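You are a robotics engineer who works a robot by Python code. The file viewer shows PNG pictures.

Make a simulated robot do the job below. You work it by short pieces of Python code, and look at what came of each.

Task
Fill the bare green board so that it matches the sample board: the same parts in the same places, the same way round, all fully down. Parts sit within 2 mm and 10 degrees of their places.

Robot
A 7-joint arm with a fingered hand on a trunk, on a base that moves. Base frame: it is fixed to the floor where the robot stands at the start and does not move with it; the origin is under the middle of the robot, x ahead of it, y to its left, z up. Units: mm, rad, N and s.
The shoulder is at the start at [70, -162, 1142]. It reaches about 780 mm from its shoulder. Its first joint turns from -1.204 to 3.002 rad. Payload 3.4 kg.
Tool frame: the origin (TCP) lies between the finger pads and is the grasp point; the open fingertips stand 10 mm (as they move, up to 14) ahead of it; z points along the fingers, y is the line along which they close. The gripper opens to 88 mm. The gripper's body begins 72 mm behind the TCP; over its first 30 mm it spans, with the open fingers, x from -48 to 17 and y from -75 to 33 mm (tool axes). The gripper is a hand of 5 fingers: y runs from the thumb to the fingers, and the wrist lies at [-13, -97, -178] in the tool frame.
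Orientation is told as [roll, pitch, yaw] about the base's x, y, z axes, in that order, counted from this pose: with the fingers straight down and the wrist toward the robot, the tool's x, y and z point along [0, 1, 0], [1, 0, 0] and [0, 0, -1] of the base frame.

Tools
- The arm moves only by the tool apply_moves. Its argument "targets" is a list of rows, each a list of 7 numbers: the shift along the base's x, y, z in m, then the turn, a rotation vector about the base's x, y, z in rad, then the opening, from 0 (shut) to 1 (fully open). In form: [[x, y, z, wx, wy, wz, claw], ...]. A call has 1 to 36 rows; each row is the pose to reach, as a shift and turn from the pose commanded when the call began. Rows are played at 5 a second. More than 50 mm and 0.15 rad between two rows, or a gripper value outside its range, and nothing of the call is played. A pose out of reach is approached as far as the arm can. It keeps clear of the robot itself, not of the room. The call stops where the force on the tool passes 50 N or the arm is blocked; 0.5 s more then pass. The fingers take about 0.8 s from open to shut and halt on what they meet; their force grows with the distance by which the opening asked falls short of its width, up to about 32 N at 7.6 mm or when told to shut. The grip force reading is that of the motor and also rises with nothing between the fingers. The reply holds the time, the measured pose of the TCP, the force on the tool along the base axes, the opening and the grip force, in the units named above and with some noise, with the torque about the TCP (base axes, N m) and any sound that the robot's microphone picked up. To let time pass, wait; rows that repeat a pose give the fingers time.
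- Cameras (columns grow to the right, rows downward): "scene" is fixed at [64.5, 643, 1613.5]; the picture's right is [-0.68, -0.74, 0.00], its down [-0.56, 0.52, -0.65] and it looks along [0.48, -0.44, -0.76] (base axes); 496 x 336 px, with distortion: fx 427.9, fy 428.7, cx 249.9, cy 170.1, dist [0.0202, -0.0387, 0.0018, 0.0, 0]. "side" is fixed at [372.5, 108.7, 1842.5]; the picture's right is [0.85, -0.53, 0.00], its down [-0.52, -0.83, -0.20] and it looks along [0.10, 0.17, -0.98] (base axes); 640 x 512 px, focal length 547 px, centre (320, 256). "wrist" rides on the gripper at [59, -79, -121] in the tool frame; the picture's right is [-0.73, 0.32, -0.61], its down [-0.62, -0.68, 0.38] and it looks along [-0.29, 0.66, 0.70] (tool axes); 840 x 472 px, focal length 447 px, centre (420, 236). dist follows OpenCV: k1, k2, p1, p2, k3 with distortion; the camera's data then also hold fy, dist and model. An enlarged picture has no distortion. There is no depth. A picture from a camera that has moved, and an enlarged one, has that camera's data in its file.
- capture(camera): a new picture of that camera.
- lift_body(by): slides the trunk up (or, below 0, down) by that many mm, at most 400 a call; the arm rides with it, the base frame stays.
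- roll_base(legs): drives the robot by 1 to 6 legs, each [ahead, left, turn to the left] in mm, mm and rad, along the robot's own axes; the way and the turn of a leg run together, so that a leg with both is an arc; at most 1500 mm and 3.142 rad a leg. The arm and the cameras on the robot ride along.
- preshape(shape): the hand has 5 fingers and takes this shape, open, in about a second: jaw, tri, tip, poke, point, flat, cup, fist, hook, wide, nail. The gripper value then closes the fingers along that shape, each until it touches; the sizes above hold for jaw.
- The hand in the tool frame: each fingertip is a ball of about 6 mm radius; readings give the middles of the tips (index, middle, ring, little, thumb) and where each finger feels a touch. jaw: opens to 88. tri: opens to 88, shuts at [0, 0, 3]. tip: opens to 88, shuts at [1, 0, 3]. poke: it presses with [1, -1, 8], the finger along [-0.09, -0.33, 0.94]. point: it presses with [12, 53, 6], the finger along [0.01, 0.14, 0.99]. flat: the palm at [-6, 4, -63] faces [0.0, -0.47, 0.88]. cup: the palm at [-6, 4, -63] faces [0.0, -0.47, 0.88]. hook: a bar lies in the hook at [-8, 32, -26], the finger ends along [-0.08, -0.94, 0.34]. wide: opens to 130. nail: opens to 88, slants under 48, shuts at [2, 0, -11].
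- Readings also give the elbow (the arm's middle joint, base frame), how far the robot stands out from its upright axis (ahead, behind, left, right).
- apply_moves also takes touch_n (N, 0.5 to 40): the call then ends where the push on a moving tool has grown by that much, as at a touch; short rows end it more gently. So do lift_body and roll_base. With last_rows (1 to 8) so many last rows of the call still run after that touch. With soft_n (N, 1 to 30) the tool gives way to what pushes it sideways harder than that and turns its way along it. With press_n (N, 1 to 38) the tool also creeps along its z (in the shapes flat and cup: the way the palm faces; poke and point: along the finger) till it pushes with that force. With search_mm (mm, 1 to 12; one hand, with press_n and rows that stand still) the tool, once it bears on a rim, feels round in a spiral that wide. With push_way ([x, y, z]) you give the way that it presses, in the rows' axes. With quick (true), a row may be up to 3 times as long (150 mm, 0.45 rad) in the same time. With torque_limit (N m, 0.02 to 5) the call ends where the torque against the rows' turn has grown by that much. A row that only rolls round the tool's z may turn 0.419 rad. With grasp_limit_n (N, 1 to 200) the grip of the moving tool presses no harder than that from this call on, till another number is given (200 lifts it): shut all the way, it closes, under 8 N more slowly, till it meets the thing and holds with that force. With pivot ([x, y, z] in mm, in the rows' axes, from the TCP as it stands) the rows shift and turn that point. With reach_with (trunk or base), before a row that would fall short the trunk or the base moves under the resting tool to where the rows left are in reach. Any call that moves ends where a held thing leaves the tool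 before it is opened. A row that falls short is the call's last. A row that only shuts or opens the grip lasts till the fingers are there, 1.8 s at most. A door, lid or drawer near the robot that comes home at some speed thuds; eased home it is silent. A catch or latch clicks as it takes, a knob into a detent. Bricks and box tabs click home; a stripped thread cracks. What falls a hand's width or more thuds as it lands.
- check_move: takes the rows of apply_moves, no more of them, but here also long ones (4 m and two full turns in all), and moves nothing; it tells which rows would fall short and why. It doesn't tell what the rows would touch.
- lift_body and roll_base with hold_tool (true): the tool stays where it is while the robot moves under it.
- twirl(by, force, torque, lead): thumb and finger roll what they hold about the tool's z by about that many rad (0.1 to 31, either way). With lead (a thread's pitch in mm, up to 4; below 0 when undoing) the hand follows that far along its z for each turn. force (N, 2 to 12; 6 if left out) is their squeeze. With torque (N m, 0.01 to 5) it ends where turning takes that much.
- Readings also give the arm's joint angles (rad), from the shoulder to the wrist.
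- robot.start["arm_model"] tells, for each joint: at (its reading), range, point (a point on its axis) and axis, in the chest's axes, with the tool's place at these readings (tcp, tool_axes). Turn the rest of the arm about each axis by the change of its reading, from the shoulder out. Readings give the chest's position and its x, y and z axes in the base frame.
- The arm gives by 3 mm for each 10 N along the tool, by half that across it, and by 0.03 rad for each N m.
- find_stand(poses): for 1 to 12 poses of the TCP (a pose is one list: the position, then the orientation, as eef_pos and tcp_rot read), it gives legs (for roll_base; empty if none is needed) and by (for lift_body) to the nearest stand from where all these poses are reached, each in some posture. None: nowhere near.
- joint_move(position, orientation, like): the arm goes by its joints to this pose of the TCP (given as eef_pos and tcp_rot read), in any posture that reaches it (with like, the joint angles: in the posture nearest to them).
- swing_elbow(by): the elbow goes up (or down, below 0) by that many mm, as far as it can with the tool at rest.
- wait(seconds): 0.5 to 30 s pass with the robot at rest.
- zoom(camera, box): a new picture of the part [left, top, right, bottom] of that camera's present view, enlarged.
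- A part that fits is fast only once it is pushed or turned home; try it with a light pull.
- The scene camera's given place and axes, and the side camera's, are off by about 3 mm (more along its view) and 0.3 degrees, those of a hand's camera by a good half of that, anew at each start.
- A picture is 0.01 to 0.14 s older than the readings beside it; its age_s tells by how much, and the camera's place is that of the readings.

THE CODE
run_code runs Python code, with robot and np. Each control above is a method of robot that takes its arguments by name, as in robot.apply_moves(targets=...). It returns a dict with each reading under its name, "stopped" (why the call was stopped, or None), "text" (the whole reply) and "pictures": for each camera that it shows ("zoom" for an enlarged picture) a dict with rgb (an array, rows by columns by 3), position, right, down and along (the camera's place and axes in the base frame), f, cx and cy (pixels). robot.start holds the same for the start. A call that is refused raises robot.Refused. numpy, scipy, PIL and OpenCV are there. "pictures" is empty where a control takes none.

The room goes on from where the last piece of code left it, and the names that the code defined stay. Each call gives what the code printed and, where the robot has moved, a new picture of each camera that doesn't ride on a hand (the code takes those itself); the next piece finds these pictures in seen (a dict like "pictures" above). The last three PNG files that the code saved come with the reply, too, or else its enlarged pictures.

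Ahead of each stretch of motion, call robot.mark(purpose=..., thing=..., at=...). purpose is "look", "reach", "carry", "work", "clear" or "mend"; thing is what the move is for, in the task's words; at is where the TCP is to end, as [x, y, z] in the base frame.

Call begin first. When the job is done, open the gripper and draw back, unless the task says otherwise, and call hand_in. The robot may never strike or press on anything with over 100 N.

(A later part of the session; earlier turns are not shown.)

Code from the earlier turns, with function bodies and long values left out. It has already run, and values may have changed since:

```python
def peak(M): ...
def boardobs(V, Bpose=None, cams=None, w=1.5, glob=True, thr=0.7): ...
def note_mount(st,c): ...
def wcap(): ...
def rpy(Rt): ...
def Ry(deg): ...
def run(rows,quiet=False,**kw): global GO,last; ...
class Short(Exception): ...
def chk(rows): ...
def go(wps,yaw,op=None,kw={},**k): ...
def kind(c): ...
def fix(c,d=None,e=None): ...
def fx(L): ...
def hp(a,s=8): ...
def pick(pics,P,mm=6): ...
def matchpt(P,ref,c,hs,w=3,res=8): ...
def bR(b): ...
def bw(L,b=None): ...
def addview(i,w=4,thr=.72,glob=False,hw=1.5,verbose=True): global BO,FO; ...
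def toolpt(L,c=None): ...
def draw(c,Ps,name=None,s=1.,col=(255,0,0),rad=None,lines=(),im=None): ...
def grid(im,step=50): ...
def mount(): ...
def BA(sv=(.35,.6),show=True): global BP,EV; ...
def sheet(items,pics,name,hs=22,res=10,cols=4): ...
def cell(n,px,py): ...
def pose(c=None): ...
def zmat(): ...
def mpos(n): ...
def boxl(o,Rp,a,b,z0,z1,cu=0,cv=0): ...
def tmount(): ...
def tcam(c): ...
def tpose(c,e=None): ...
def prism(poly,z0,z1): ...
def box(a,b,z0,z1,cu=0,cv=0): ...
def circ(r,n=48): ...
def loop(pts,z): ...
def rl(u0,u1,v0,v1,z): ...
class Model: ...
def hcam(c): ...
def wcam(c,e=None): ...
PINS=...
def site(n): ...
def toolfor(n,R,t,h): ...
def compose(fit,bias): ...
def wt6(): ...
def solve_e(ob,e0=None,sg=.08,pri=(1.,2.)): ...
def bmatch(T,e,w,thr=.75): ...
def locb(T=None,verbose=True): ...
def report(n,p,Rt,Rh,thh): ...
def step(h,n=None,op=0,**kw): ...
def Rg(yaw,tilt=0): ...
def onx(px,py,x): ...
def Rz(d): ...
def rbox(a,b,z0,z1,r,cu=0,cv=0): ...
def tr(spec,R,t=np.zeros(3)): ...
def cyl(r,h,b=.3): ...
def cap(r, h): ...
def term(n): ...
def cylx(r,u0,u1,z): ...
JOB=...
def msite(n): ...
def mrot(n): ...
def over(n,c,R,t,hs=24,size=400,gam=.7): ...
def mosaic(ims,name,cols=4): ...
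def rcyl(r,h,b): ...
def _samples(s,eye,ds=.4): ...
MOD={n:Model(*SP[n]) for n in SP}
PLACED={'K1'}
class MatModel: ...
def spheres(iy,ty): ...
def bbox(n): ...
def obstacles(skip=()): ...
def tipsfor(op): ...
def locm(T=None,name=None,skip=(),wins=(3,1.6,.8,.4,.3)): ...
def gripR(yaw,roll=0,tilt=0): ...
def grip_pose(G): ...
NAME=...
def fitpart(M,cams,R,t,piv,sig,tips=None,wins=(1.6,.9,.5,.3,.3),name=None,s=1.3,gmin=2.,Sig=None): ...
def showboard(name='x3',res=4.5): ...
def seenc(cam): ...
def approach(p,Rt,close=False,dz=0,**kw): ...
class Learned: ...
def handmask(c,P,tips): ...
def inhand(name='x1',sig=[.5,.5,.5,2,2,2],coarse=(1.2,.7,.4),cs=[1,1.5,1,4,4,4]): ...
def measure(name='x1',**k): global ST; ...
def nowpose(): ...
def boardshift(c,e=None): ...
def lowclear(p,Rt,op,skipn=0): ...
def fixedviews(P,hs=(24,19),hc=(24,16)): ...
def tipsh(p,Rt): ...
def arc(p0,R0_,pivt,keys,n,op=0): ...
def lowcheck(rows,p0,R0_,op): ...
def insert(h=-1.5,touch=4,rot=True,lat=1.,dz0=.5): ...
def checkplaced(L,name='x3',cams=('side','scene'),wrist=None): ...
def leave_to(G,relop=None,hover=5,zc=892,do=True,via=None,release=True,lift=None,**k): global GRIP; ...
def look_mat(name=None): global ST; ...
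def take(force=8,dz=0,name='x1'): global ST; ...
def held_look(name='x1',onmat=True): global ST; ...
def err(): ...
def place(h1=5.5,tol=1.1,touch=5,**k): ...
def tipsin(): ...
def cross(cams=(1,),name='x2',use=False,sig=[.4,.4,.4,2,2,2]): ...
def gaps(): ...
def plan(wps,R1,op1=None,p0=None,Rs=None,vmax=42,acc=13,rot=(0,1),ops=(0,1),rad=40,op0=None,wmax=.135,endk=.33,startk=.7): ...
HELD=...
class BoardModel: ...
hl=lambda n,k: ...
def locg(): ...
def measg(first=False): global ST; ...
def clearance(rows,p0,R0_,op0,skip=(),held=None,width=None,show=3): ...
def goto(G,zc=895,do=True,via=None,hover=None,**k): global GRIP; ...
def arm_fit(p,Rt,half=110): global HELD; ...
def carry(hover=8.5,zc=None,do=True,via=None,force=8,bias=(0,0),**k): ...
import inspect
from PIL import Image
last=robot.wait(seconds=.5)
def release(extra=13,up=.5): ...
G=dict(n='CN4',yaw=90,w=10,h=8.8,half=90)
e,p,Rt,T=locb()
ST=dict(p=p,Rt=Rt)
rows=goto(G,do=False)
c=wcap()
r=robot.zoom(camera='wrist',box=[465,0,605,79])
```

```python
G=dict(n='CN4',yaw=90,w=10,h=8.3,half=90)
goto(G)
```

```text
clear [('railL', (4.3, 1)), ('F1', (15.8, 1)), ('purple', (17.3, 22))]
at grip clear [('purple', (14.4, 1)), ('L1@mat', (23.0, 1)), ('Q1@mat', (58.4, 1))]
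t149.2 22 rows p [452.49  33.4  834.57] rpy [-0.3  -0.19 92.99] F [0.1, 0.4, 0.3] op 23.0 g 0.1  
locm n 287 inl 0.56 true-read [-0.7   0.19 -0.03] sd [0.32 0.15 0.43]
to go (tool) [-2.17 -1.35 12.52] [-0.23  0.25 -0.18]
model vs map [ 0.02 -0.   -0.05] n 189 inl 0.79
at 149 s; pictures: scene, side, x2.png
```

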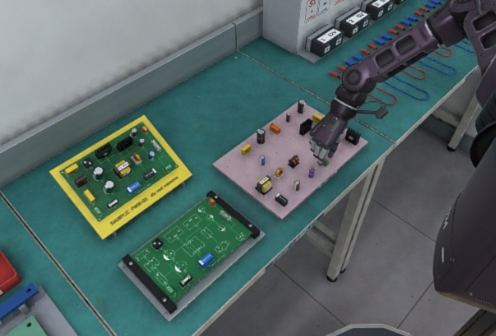

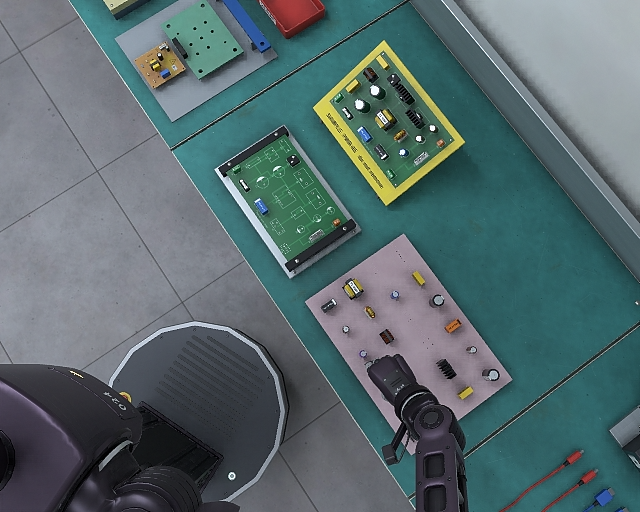

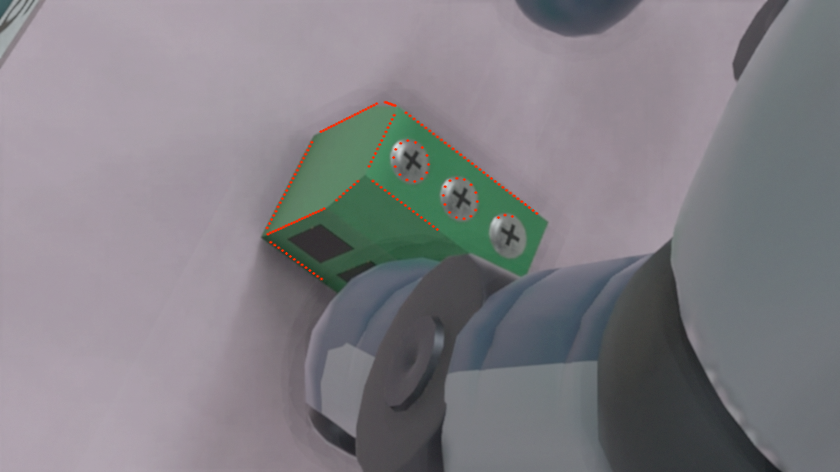

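```python
take(force=8)
```

```text
t151.5 5 rows p [455.05  30.99 821.78] rpy [ 0.2   0.08 93.01] F [-0.3, 0.6, 0.7] op 7.7 g 8.2  
locm n 169 inl 0.56 true-read [-0.7   0.12  0.28] sd [0.39 0.36 0.45]
inhand moved [-0.35 -0.21 -0.05] piv [0.14 0.09 2.39] turned since mat [-0.12 -0.94 -0.98] n 338 inl 0.99 [333, 331, 332] sd [0.15 0.25 0.36 0.54 0.31 0.35]
tips in part [[-0.9, 8.6, 7.6], [-0.5, -9.5, 8.1]] touch in part [[-0.7, 4.6, 7.1], [0.4, -5.2, 8.7]]
at 151 s; pictures: scene, side, x1.png
```

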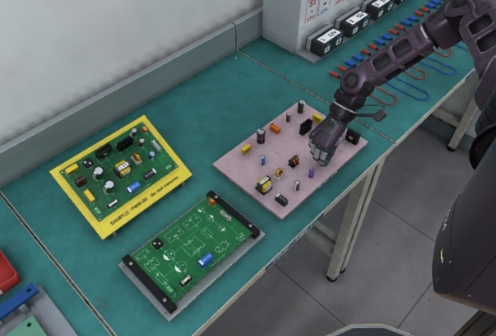

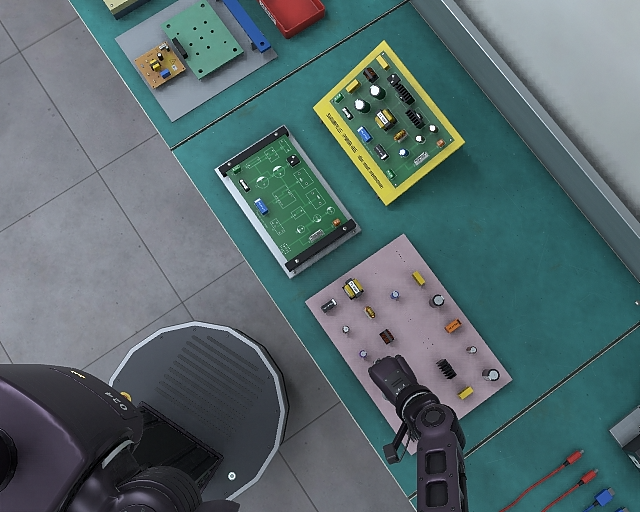

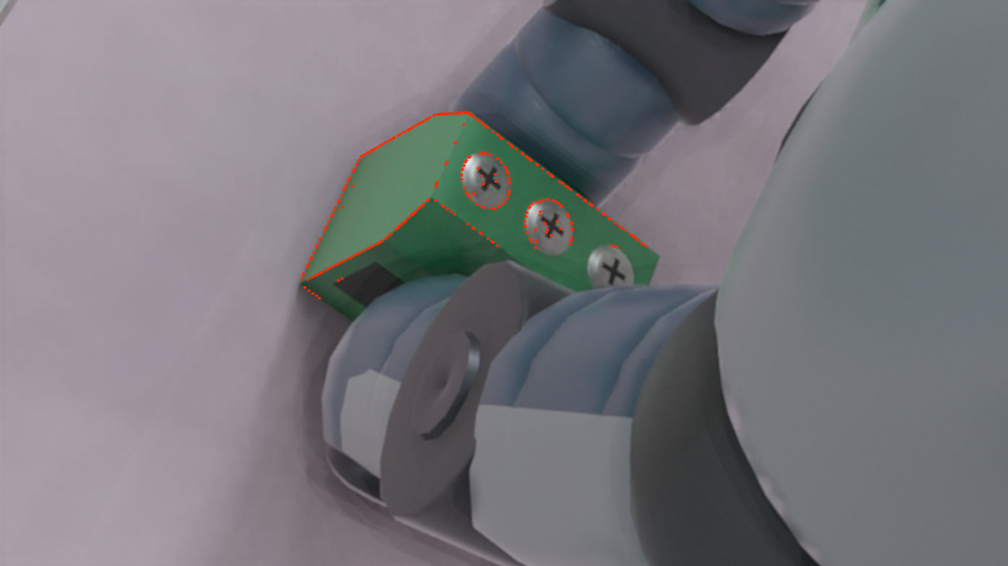

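```python
carry(bias=(1,0))
```

```text
clear [('railR', (14.9, 21)), ('purple', (16.4, 1)), ('L1@mat', (24.0, 1))]
21 rows to [434.32 327.6  844.19] [0.94 0.13 1.72]
t156.0 21 rows p [436.08 327.05 844.54] rpy [0.87 0.13 1.37] F [0.1, -0.9, 0.6] op 8.8 g 8.1  
locb n 84 in 84 med 0.021 true-read [ 1.21  0.61 -0.84] sd [0.07 0.08 0.04]
inhand moved [ 1.09  0.81 -0.01] piv [1.24 0.9  2.38] turned since mat [ 0.2  -0.15  1.97] n 245 inl 0.96 [25, 73, 236] sd [0.17 0.28 0.38 1.03 0.59 0.58]
CN4 base off(u,v,h) [-0.11  3.77  8.04] rot [-0.3   0.79 -3.28] pin tips mean [-0.17  3.75  4.04] max xy 4.04
tips in part [[-0.2, 7.8, 7.6], [-0.8, -8.4, 8.6]]
at 156 s; pictures: scene, side, x1.png
```

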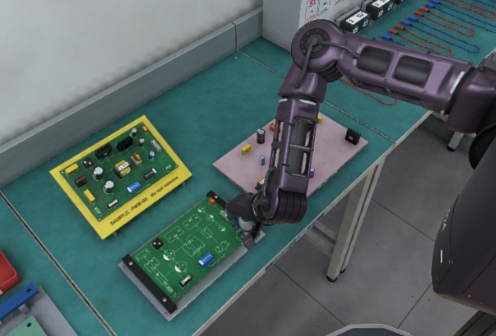

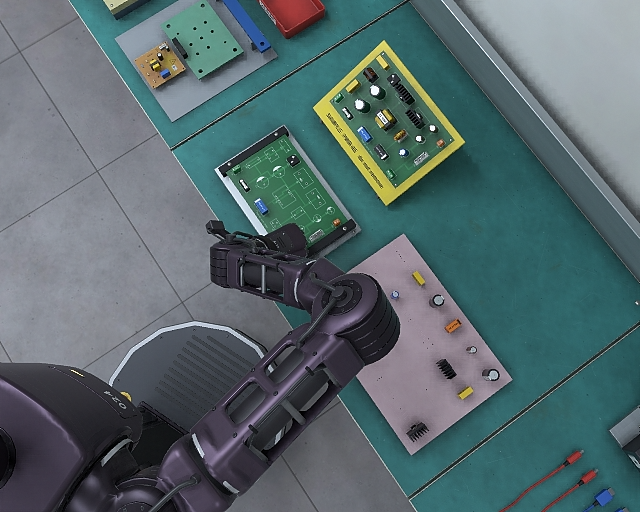

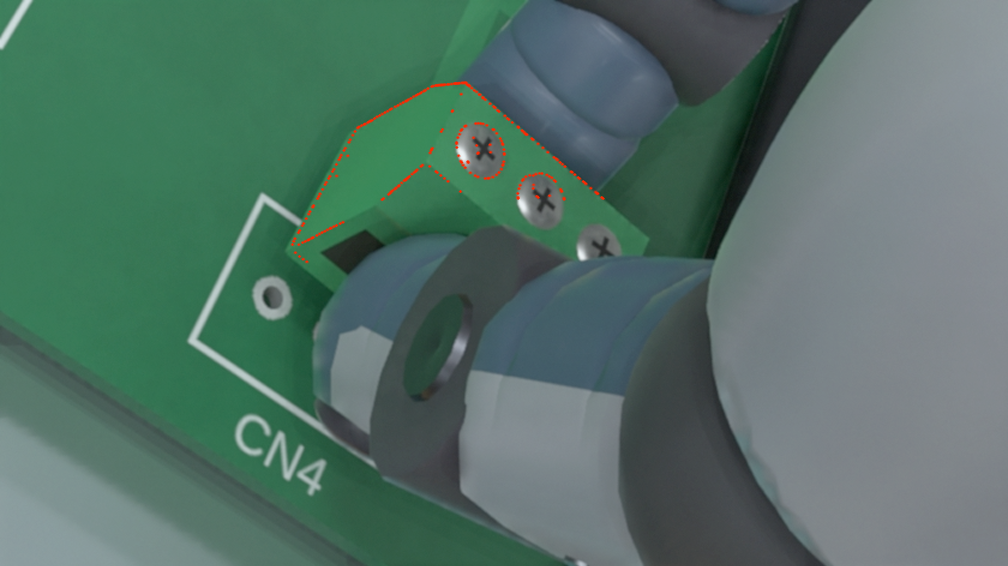

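```python
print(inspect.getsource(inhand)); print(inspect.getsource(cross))
measure(); cross()
```

```text
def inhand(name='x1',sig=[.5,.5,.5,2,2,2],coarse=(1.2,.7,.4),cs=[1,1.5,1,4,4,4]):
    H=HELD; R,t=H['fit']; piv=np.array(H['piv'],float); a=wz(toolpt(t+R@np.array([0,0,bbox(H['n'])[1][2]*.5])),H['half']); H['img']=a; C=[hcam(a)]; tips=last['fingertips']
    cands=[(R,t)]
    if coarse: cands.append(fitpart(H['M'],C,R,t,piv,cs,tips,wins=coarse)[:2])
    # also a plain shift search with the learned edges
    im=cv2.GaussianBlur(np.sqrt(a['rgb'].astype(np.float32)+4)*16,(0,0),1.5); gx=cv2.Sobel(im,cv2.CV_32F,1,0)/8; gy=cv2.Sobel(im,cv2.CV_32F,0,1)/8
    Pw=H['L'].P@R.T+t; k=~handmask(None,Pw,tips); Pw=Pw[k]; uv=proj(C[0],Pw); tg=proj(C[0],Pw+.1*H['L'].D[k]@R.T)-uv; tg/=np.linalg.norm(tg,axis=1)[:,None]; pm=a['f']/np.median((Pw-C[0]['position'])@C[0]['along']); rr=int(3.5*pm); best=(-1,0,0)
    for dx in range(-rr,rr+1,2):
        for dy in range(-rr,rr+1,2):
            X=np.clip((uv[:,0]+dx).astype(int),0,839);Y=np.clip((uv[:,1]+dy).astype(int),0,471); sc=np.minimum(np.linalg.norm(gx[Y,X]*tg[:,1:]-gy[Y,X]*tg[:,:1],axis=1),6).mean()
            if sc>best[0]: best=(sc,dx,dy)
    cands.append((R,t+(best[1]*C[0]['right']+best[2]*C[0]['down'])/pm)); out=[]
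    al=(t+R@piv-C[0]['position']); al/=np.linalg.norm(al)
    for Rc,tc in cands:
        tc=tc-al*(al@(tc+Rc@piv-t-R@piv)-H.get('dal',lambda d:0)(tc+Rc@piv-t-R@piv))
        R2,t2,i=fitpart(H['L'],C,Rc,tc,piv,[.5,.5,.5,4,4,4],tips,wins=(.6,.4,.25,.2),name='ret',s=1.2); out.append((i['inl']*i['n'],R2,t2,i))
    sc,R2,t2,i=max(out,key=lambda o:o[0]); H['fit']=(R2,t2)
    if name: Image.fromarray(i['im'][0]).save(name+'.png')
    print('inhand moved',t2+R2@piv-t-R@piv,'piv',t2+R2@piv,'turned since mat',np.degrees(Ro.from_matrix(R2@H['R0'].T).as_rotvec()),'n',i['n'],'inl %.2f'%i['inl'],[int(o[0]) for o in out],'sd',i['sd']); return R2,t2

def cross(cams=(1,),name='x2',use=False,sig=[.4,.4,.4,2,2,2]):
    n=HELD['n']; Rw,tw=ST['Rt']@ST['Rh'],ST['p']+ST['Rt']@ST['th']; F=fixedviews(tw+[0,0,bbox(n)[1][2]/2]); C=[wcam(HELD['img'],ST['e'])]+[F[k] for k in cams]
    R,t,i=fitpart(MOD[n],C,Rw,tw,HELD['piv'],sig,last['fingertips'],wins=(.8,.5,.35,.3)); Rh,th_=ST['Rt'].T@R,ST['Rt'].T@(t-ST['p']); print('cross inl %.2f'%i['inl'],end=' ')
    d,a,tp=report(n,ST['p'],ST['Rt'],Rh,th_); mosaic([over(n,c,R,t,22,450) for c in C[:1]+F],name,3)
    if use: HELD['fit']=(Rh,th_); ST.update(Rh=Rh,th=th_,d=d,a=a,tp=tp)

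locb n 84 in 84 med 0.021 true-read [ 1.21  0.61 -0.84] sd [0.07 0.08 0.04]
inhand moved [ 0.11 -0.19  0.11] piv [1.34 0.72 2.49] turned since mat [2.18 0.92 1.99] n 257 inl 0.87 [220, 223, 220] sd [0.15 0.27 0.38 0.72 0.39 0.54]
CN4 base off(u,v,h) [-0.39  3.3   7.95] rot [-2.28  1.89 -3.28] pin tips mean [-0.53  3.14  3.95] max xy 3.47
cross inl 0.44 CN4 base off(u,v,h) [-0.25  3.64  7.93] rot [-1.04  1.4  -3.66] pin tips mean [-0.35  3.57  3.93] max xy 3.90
at 156 s; pictures: x1.png, x2.png
```

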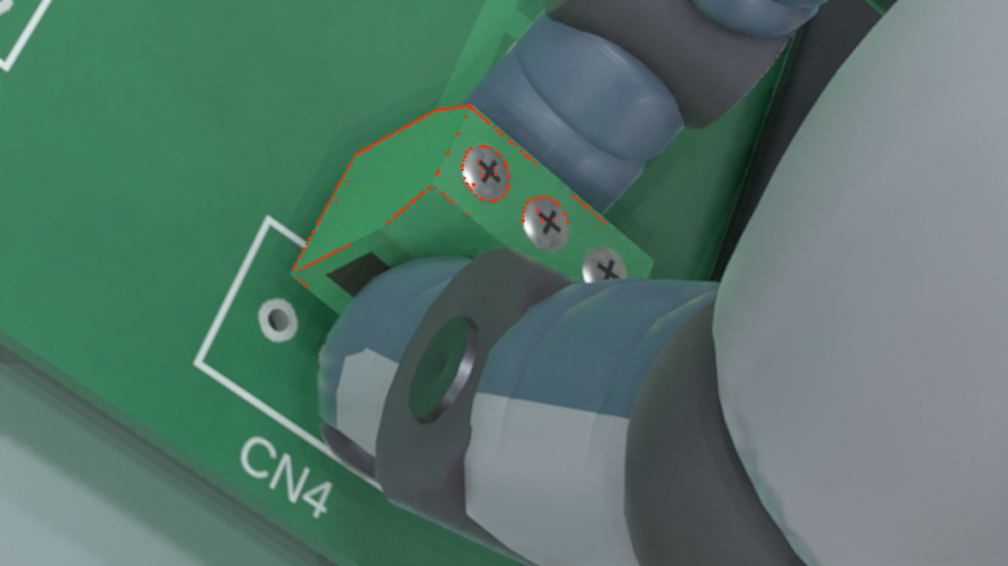

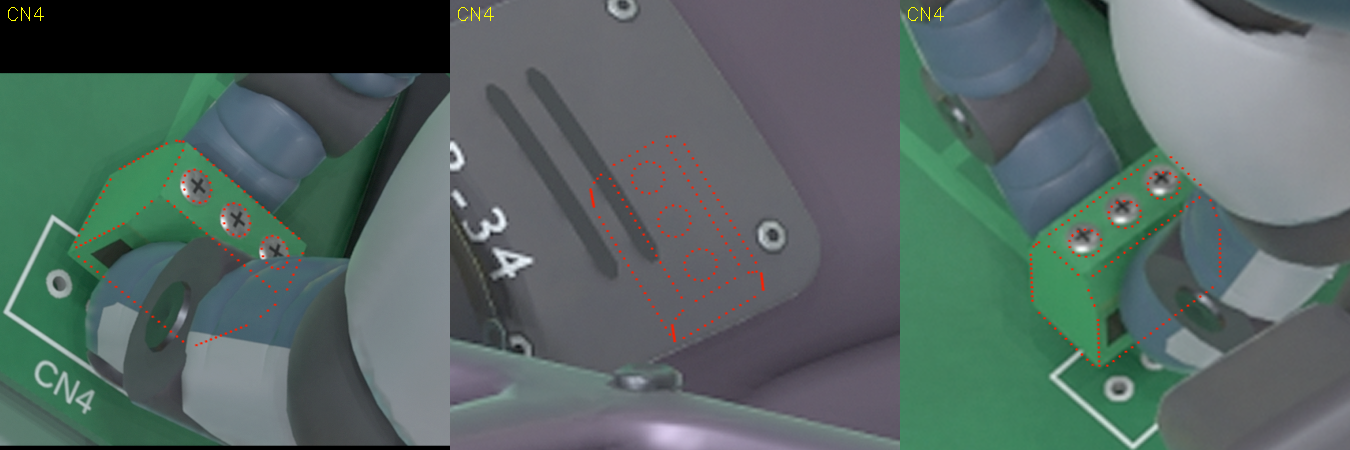

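```python
step(5.8,touch_n=2.5); measure(); cross()
```

```text
t156.9 2 rows p [433.67 325.8  843.02] rpy [-0.82 -2.23  4.46] F [-1.4, 0.3, 0.0] op 9.5 g 8.5  
locb n 81 in 81 med 0.020 true-read [-0.88  1.06 -0.52] sd [0.07 0.07 0.05]
inhand moved [-0.06 -0.01 -0.08] piv [1.29 0.71 2.42] turned since mat [2.77 0.94 1.9 ] n 238 inl 0.91 [215, 216, 215] sd [0.15 0.27 0.38 0.73 0.4  0.55]
CN4 base off(u,v,h) [ 0.53 -0.96  6.81] rot [-0.52  0.21 -0.16] pin tips mean [ 0.52 -1.    2.81] max xy 1.14
cross inl 0.84 CN4 base off(u,v,h) [ 0.42 -1.2   7.  ] rot [-1.3   0.35  0.08] pin tips mean [ 0.4  -1.29  3.  ] max xy 1.35
at 157 s; pictures: scene, side, x1.png, x2.png
```

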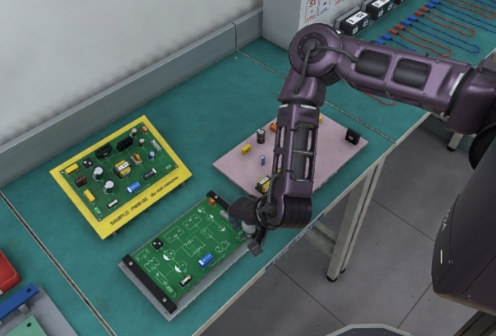

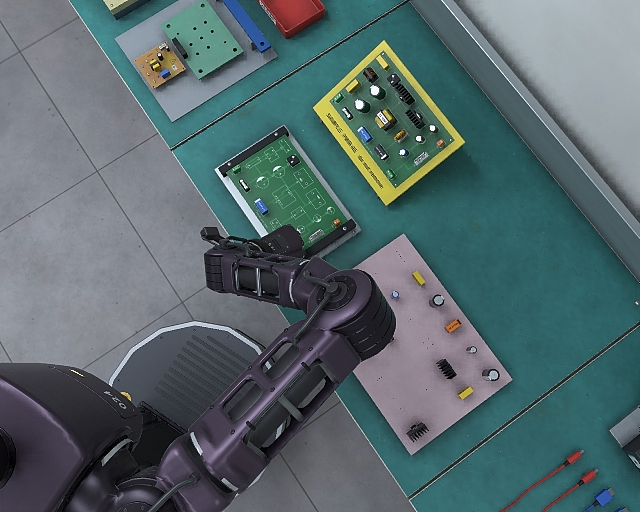

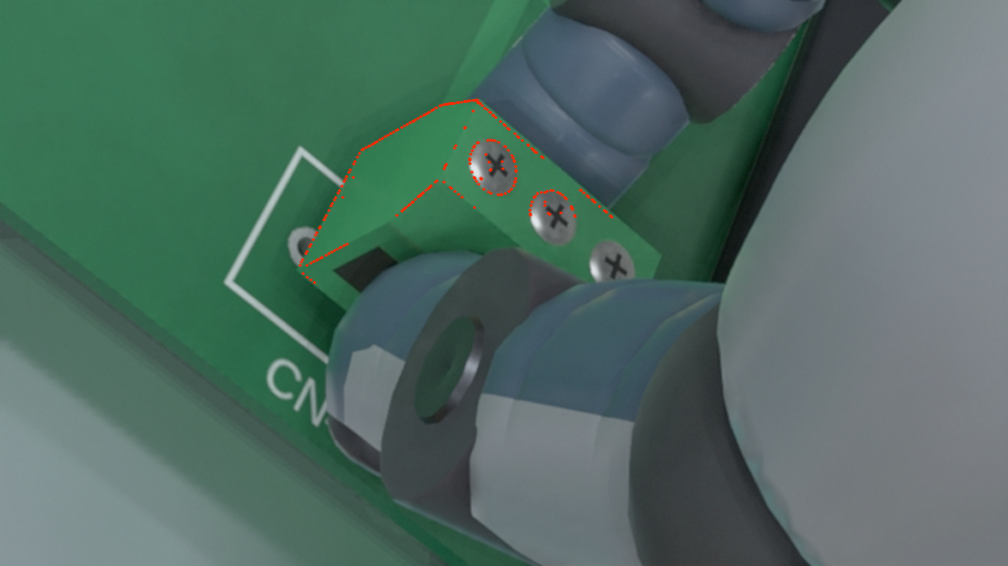

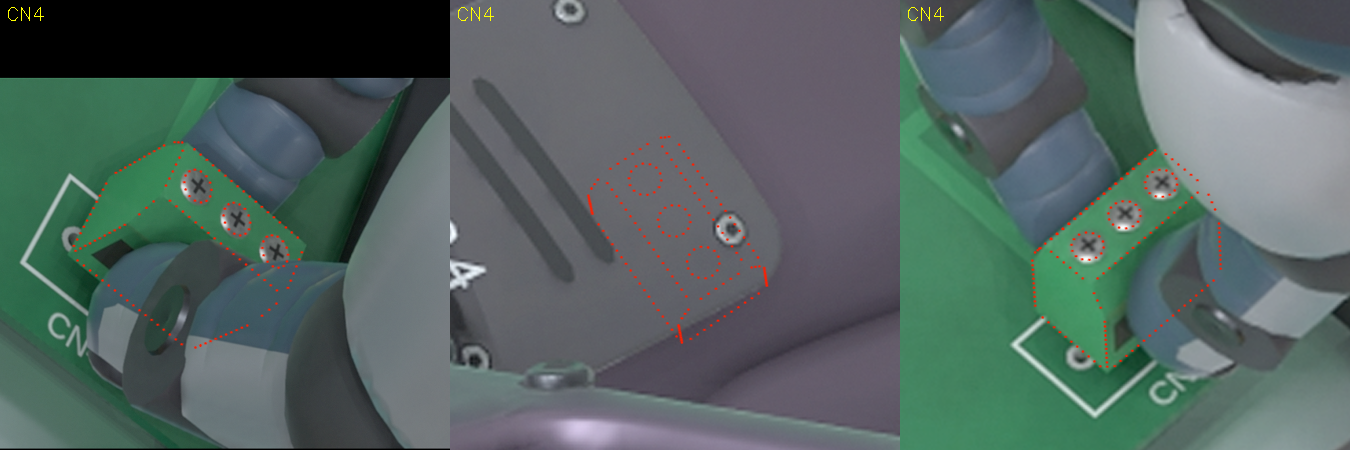

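```python
insert(-1.5,4,dz0=1.2,lat=.85); measure()
```

```text
t158.5 5 rows p [434.08 326.76 838.98] rpy [-1.1  -2.47  4.98] F [0.1, -0.8, 0.4] op 8.4 g 7.8 STOP stopped in row 5: the force on the tool changed by as much as was asked; the commanded pose now lies on the row's line, as far along as the tool got
locb n 78 in 78 med 0.021 true-read [-0.26  0.85 -0.23] sd [0.08 0.07 0.05]
inhand moved [-0.79 -0.01 -0.41] piv [0.49 0.7  2.  ] turned since mat [ 1.08  3.35 -1.44] n 275 inl 0.99 [129, 265, 271] sd [0.17 0.27 0.37 0.78 0.51 0.44]
CN4 base off(u,v,h) [0.32 0.36 3.48] rot [1.37 2.27 3.74] pin tips mean [ 0.16  0.45 -0.51] max xy 0.79
at 158 s; pictures: scene, side, x1.png
```

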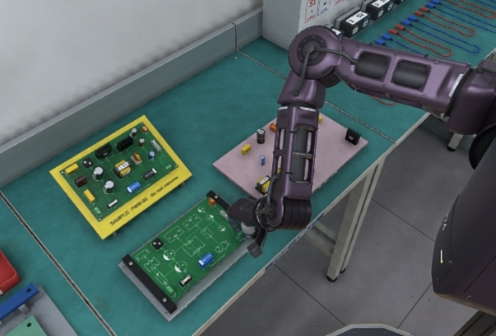

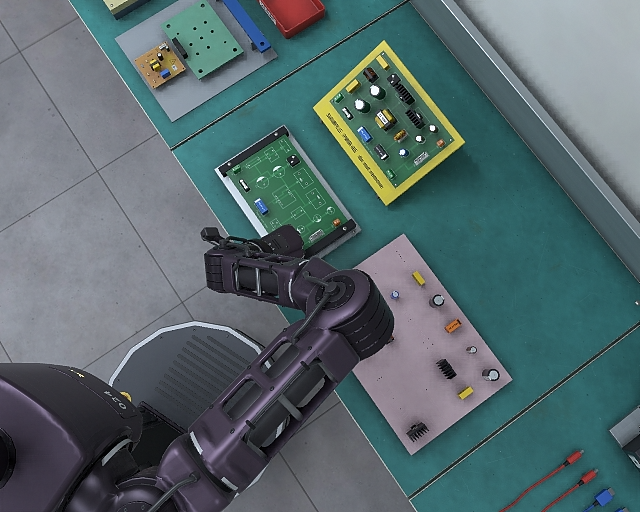

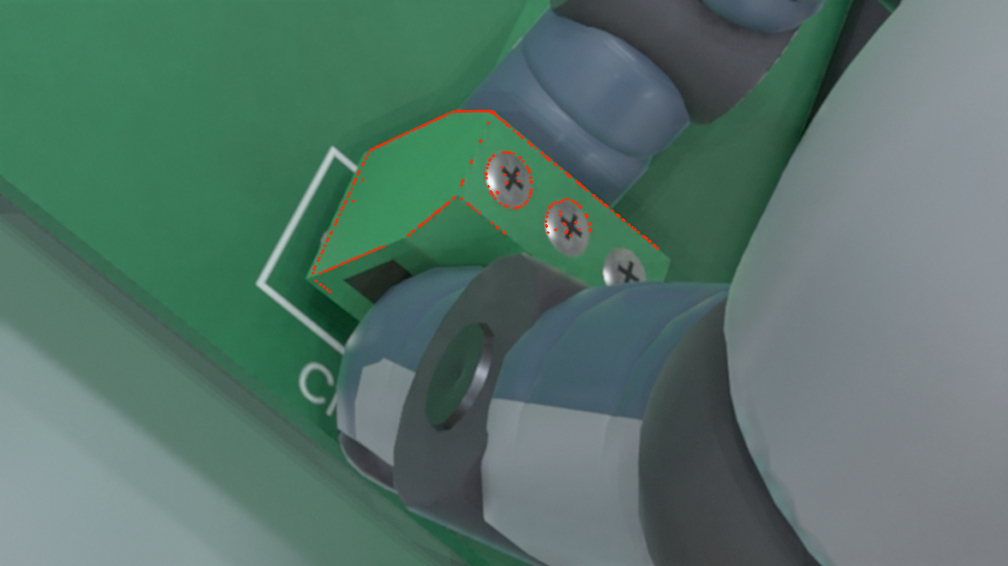

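```python
measure(); cross(); print(ST['tp'])
```

```text
locb n 78 in 78 med 0.021 true-read [-0.26  0.85 -0.23] sd [0.08 0.07 0.05]
inhand moved [ 0.02 -0.01 -0.02] piv [0.52 0.69 1.98] turned since mat [ 1.16  3.4  -1.5 ] n 278 inl 0.98 [272, 267, 271] sd [0.17 0.27 0.37 0.76 0.47 0.44]
CN4 base off(u,v,h) [0.29 0.33 3.5 ] rot [1.29 2.32 3.8 ] pin tips mean [ 0.13  0.42 -0.5 ] max xy 0.76
cross inl 0.75 CN4 base off(u,v,h) [-0.08 -0.32  3.48] rot [-0.92  3.32  4.04] pin tips mean [-0.31 -0.39 -0.52] max xy 0.79
[[ 0.14  0.08 -0.3 ]
 [ 0.13  0.42 -0.5 ]
 [ 0.11  0.75 -0.69]]
at 158 s; pictures: x1.png, x2.png
```

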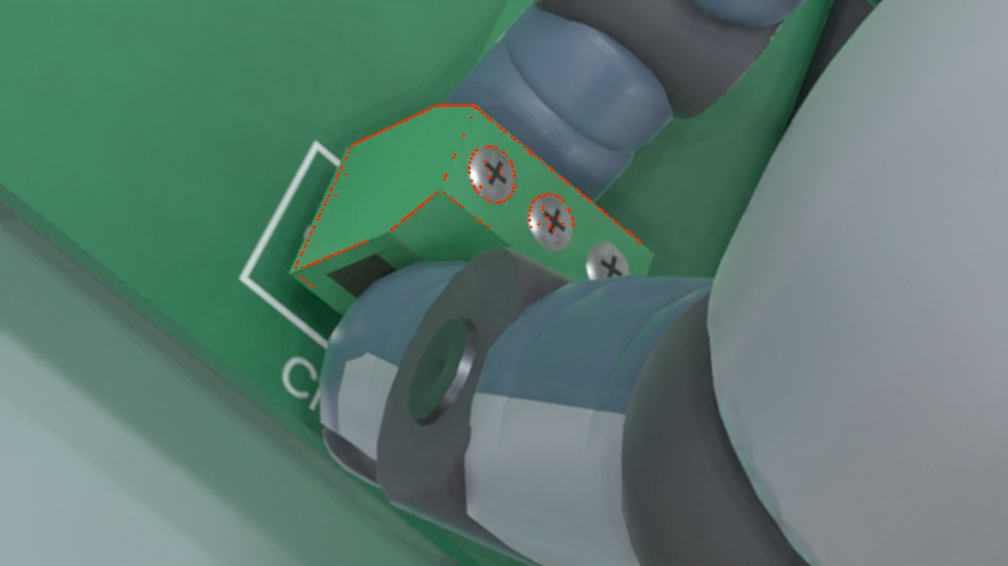

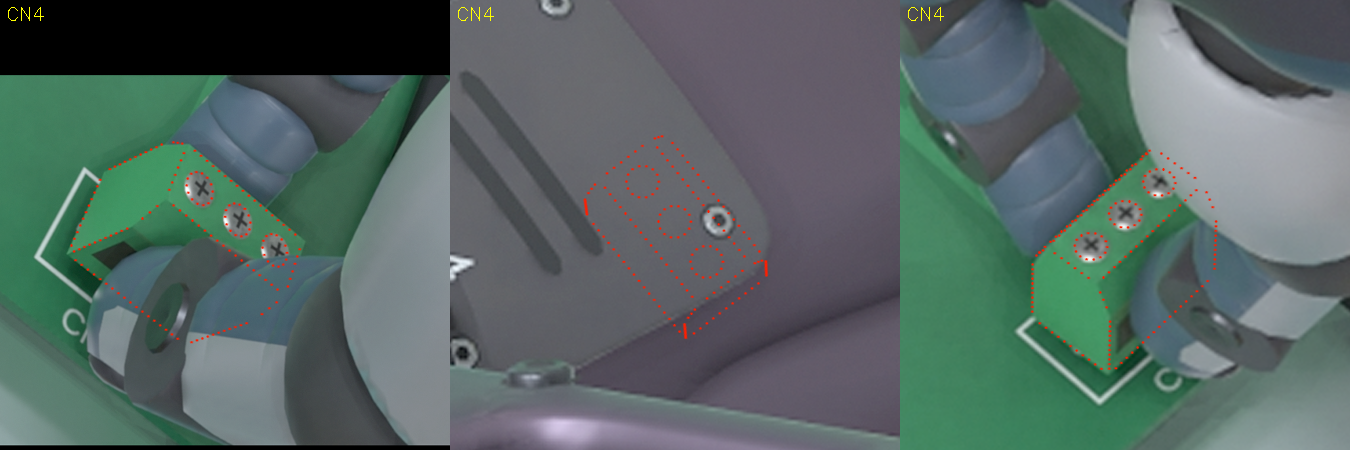

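```python
cross(use=True); insert(-1.5,4.5,dz0=-.3,lat=.8); measure(); cross()
```

```text
cross inl 0.74 CN4 base off(u,v,h) [-0.08 -0.32  3.46] rot [-0.93  3.38  4.01] pin tips mean [-0.32 -0.39 -0.54] max xy 0.79
t159.6 4 rows p [433.13 328.63 836.01] rpy [-4.59 -3.46  0.93] F [2.4, 0.1, 3.9] op 8.3 g 7.5  
locb n 76 in 76 med 0.020 true-read [ 0.14 -0.46 -1.21] sd [0.08 0.07 0.05]
inhand moved [-0.17  0.46 -0.52] piv [0.59 0.83 1.5 ] turned since mat [ 2.59  4.98 -2.07] n 297 inl 0.88 [199, 200, 261] sd [0.15 0.26 0.37 0.72 0.41 0.45]
CN4 base off(u,v,h) [ 0.06 -0.07  0.02] rot [0.76 0.38 0.25] pin tips mean [ 0.03 -0.02 -3.98] max xy 0.05
cross inl 0.71 CN4 base off(u,v,h) [ 0.02 -0.15  0.25] rot [ 1.   -0.12  0.38] pin tips mean [ 0.03 -0.08 -3.75] max xy 0.12
at 160 s; pictures: scene, side, x1.png, x2.png
```

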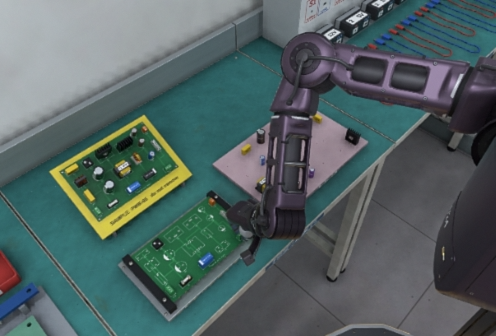

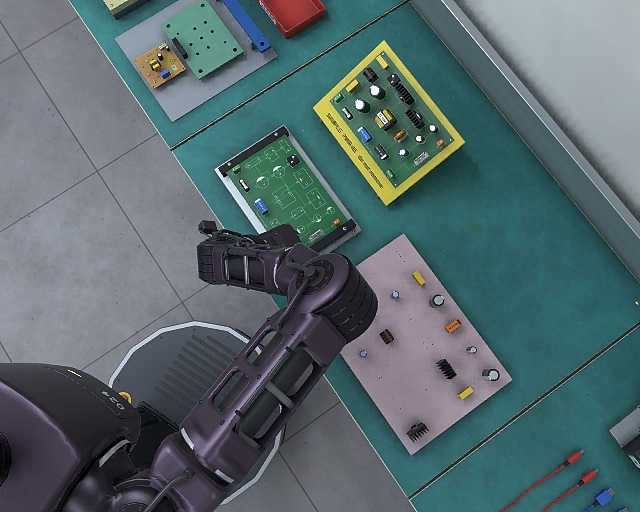

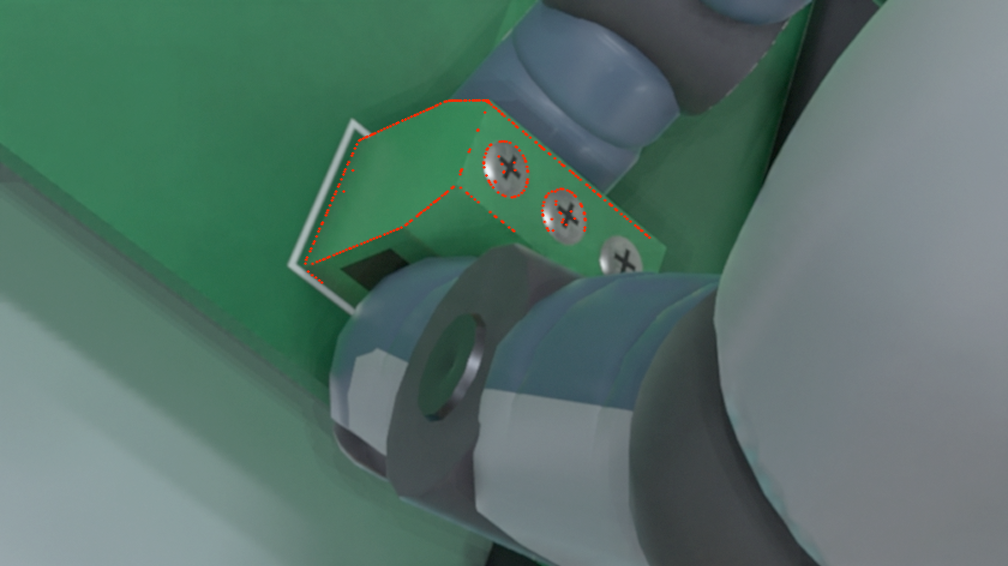

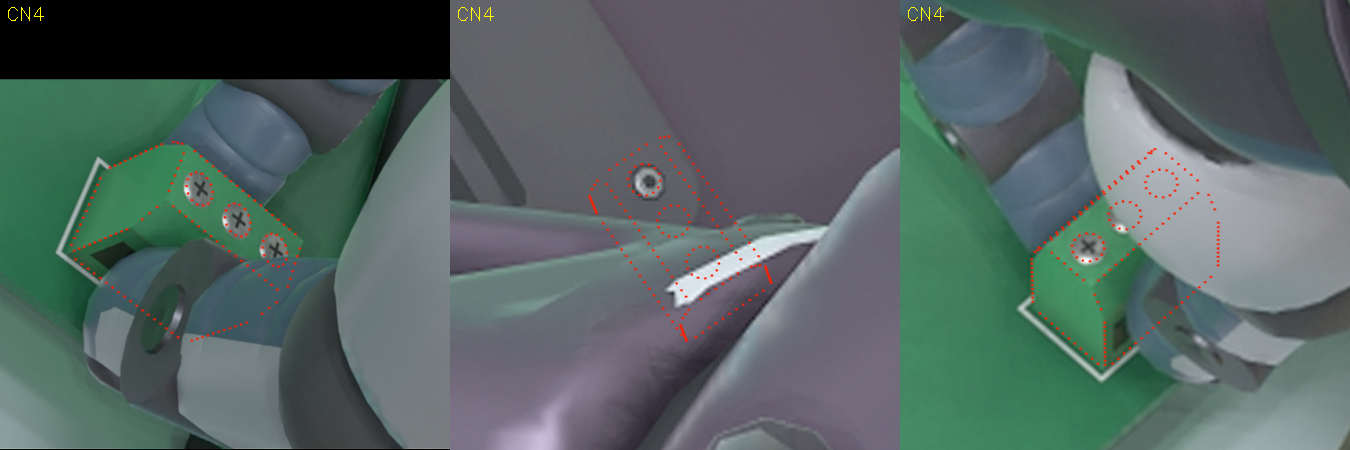

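```python
g=release(14); assert g>1.5
G=dict(n='K2',yaw=90,w=12.8,h=10.5,half=130)
print(JOB['K2'], bbox('K2'), PINS['K2'])
goto(G)
```

```text
released: op 31.2 gaps index 11.2 thumb 7.9 touch None F [-0.1, -0.3, 0.0]
('K2', -90) (array([-14.5,  -6.4,   0. ]), array([14.5,  6.4, 16. ])) [(-7, 3.5), (-11, -3.5), (-3, -3.5), (12, 3.5), (12, -3.5)]
clear [('railR', (16.0, 1)), ('C7@mat', (17.9, 21)), ('T1@mat', (21.2, 21))]
at grip clear [('T1@mat', (9.0, 1)), ('C7@mat', (12.9, 1)), ('L2@mat', (41.0, 1))]
t166.7 21 rows p [446.93 195.35 835.19] rpy [-0.28 -0.08 92.87] F [-0.2, 0.3, -0.2] op 23.6 g 0.0  
locm n 169 inl 0.82 true-read [-0.09 -0.29  0.2 ] sd [0.32 0.25 0.28]
to go (tool) [ 0.71 -0.84 11.16] [-0.07  0.28 -0.12]
model vs map [-0.02  0.04  0.05] n 200 inl 1.00
at 167 s; pictures: scene, side, x2.png
```

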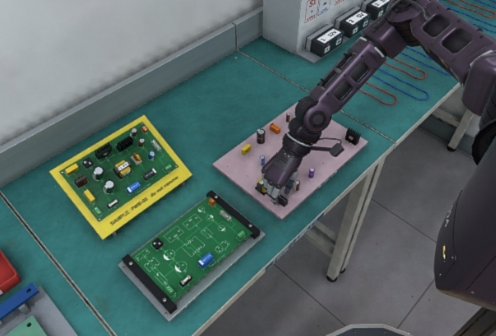

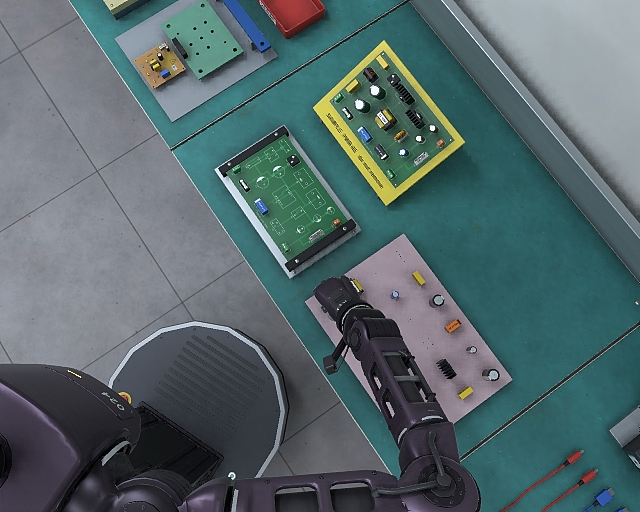

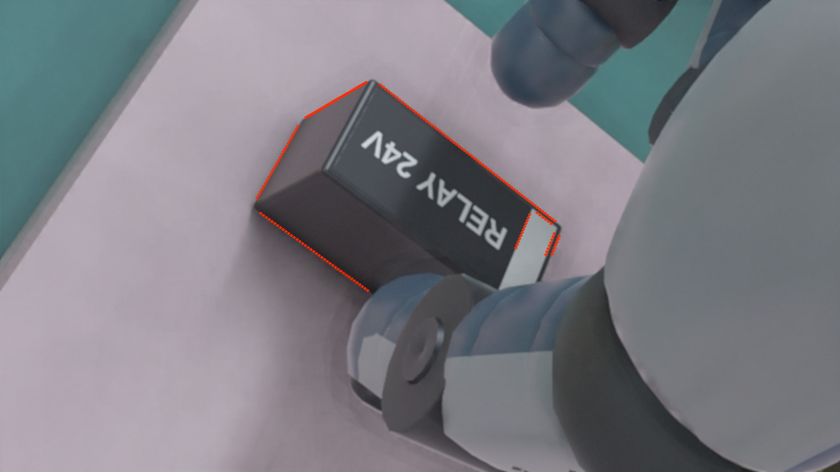

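```python
take(force=8)
```

```text
t168.8 5 rows p [445.45 192.92 824.16] rpy [ 0.39 -0.19 92.57] F [-0.9, 1.4, 0.0] op 10.2 g 7.6  
locm n 74 inl 0.58 true-read [-0.32  0.66  0.  ] sd [0.48 0.37 0.84]
inhand moved [-0.11 -0.45 -0.21] piv [-0.95 -0.9   2.11] turned since mat [-1.64 -0.2  -0.31] n 669 inl 0.95 [632, 633, 632] sd [0.1  0.19 0.28 0.3  0.17 0.21]
tips in part [[-2.6, 11.3, 9.2], [-1.2, -10.8, 10.9]] touch in part [[-1.7, 7.0, 9.6], [-1.2, -5.7, 10.5]]
at 169 s; pictures: scene, side, x1.png
```

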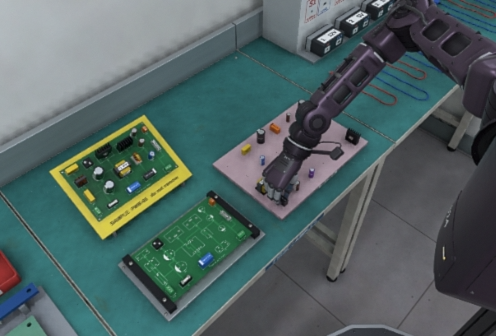

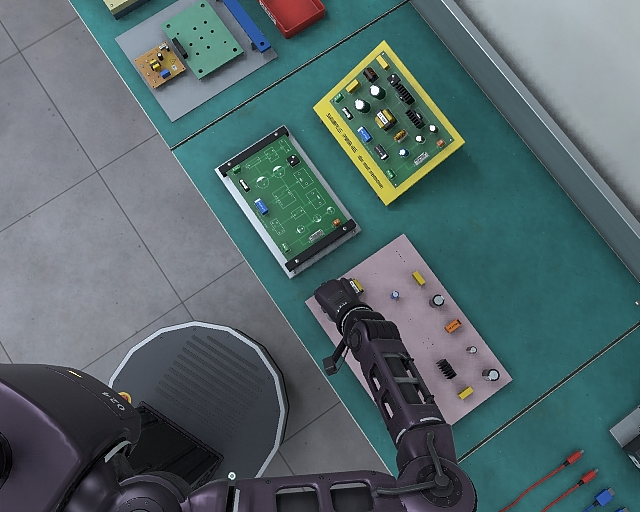

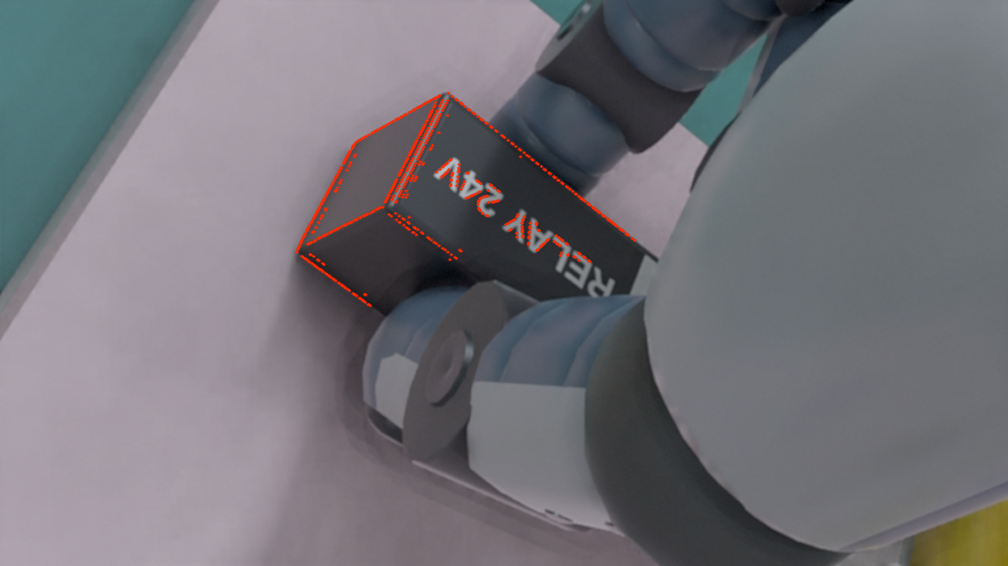

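```python
carry(bias=(.8,-1)); cross()
```

```text
clear [('T1@mat', (10.0, 1)), ('C7@mat', (18.8, 1)), ('K1', (19.8, 20))]
20 rows to [443.18 373.41 846.08] [0.19 1.64 2.4 ]
t173.1 20 rows p [444.8  372.32 845.62] rpy [0.15 1.8  2.54] F [0.3, -1.0, -0.5] op 9.2 g 7.9  
locb n 80 in 80 med 0.023 true-read [-0.09  0.76  0.03] sd [0.07 0.09 0.04]
inhand moved [ 0.63 -0.37  0.33] piv [-0.32 -1.27  2.44] turned since mat [ 1.79  0.19 -0.06] n 631 inl 0.90 [398, 565, 556] sd [0.12 0.22 0.32 0.53 0.26 0.26]
K2 base off(u,v,h) [ 0.49 -0.54  7.77] rot [-3.61  0.37 -0.14] pin tips mean [ 0.47 -0.79  3.82] max xy 0.96
tips in part [[-1.2, 10.3, 9.9], [-1.9, -10.8, 10.7]]
cross inl 0.82 K2 base off(u,v,h) [ 0.5 -0.5  7.7] rot [-3.77  0.34 -0.03] pin tips mean [ 0.48 -0.76  3.75] max xy 0.92
at 173 s; pictures: scene, side, x1.png, x2.png
```

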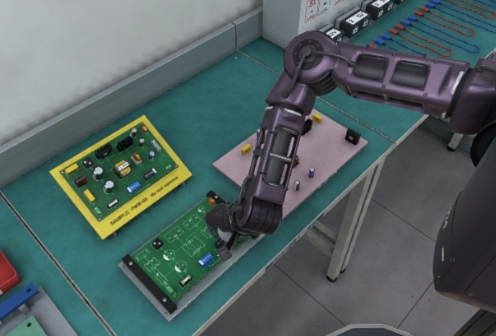

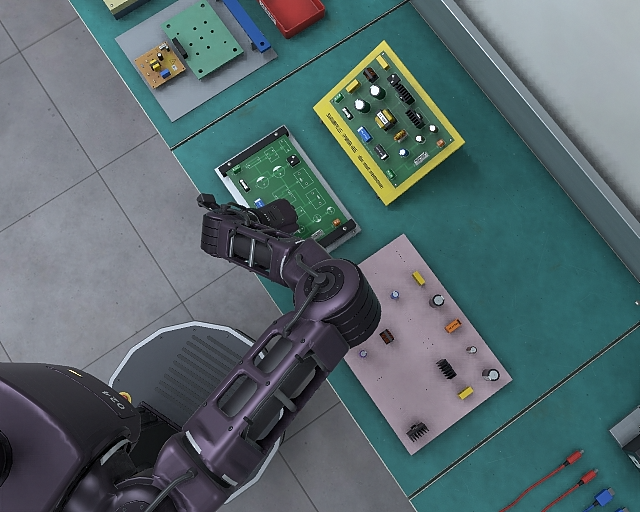

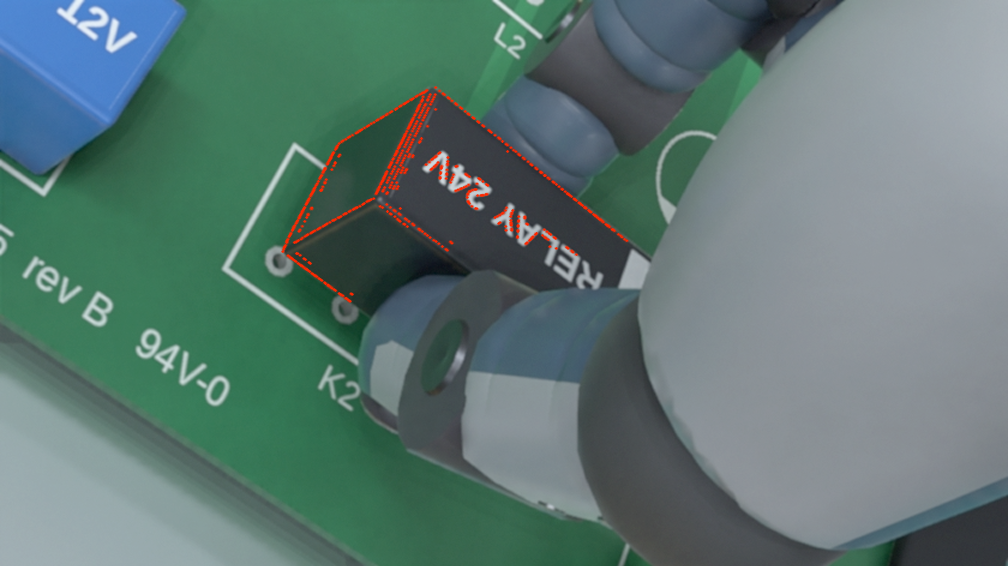

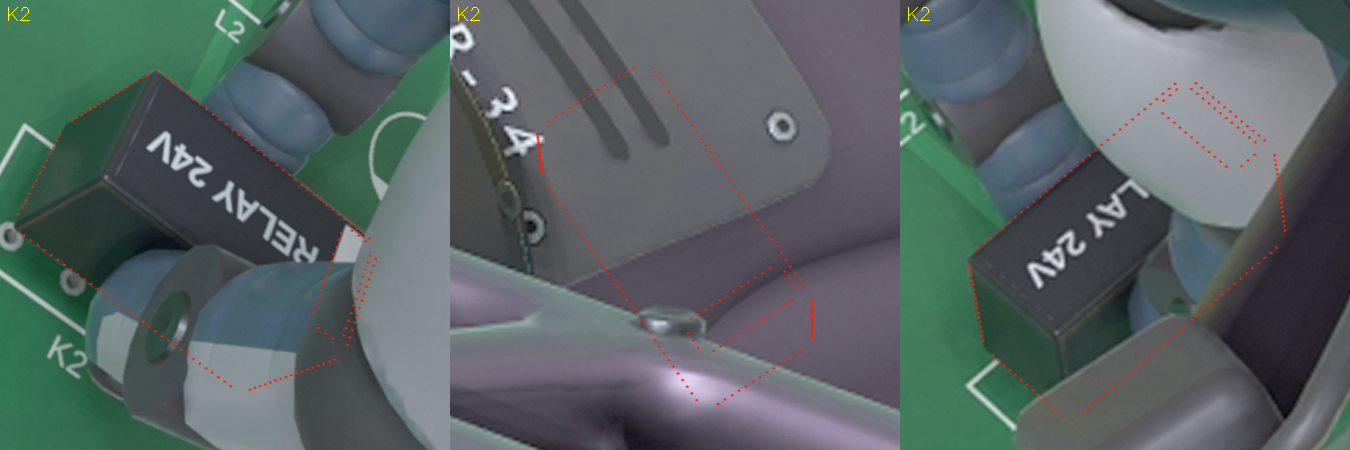

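```python
place()
```

```text
t174.0 2 rows p [443.42 371.69 842.94] rpy [-0.32 -1.77  2.43] F [0.1, 0.6, -0.4] op 9.2 g 8.1  
locb n 76 in 76 med 0.019 true-read [ 0.45  1.26 -0.28] sd [0.07 0.08 0.04]
inhand moved [ 0.05 -0.06 -0.06] piv [-0.26 -1.33  2.38] turned since mat [2.38 0.36 0.06] n 634 inl 0.87 [537, 549, 538] sd [0.12 0.23 0.32 0.45 0.26 0.25]
K2 base off(u,v,h) [ 0.62 -0.73  4.74] rot [-0.57  0.02 -0.3 ] pin tips mean [ 0.62 -0.77  0.75] max xy 1.05
t175.4 5 rows p [444.38 373.09 838.  ] rpy [-0.34 -2.55  2.99] F [0.6, -0.1, 0.3] op 9.2 g 8.0  
locb n 71 in 71 med 0.020 true-read [ 0.11  1.03 -0.25] sd [0.07 0.08 0.04]
inhand moved [ 0.12 -0.03 -0.1 ] piv [-0.14 -1.36  2.28] turned since mat [ 2.73 -0.62 -0.59] n 660 inl 0.77 [511, 461, 510] sd [0.12 0.23 0.34 0.37 0.29 0.29]
K2 base off(u,v,h) [-0.45 -0.01 -0.08] rot [-0.25 -0.96  0.82] pin tips mean [-0.37 -0.01 -4.07] max xy 0.46
at 175 s; pictures: scene, side, x1.png
```

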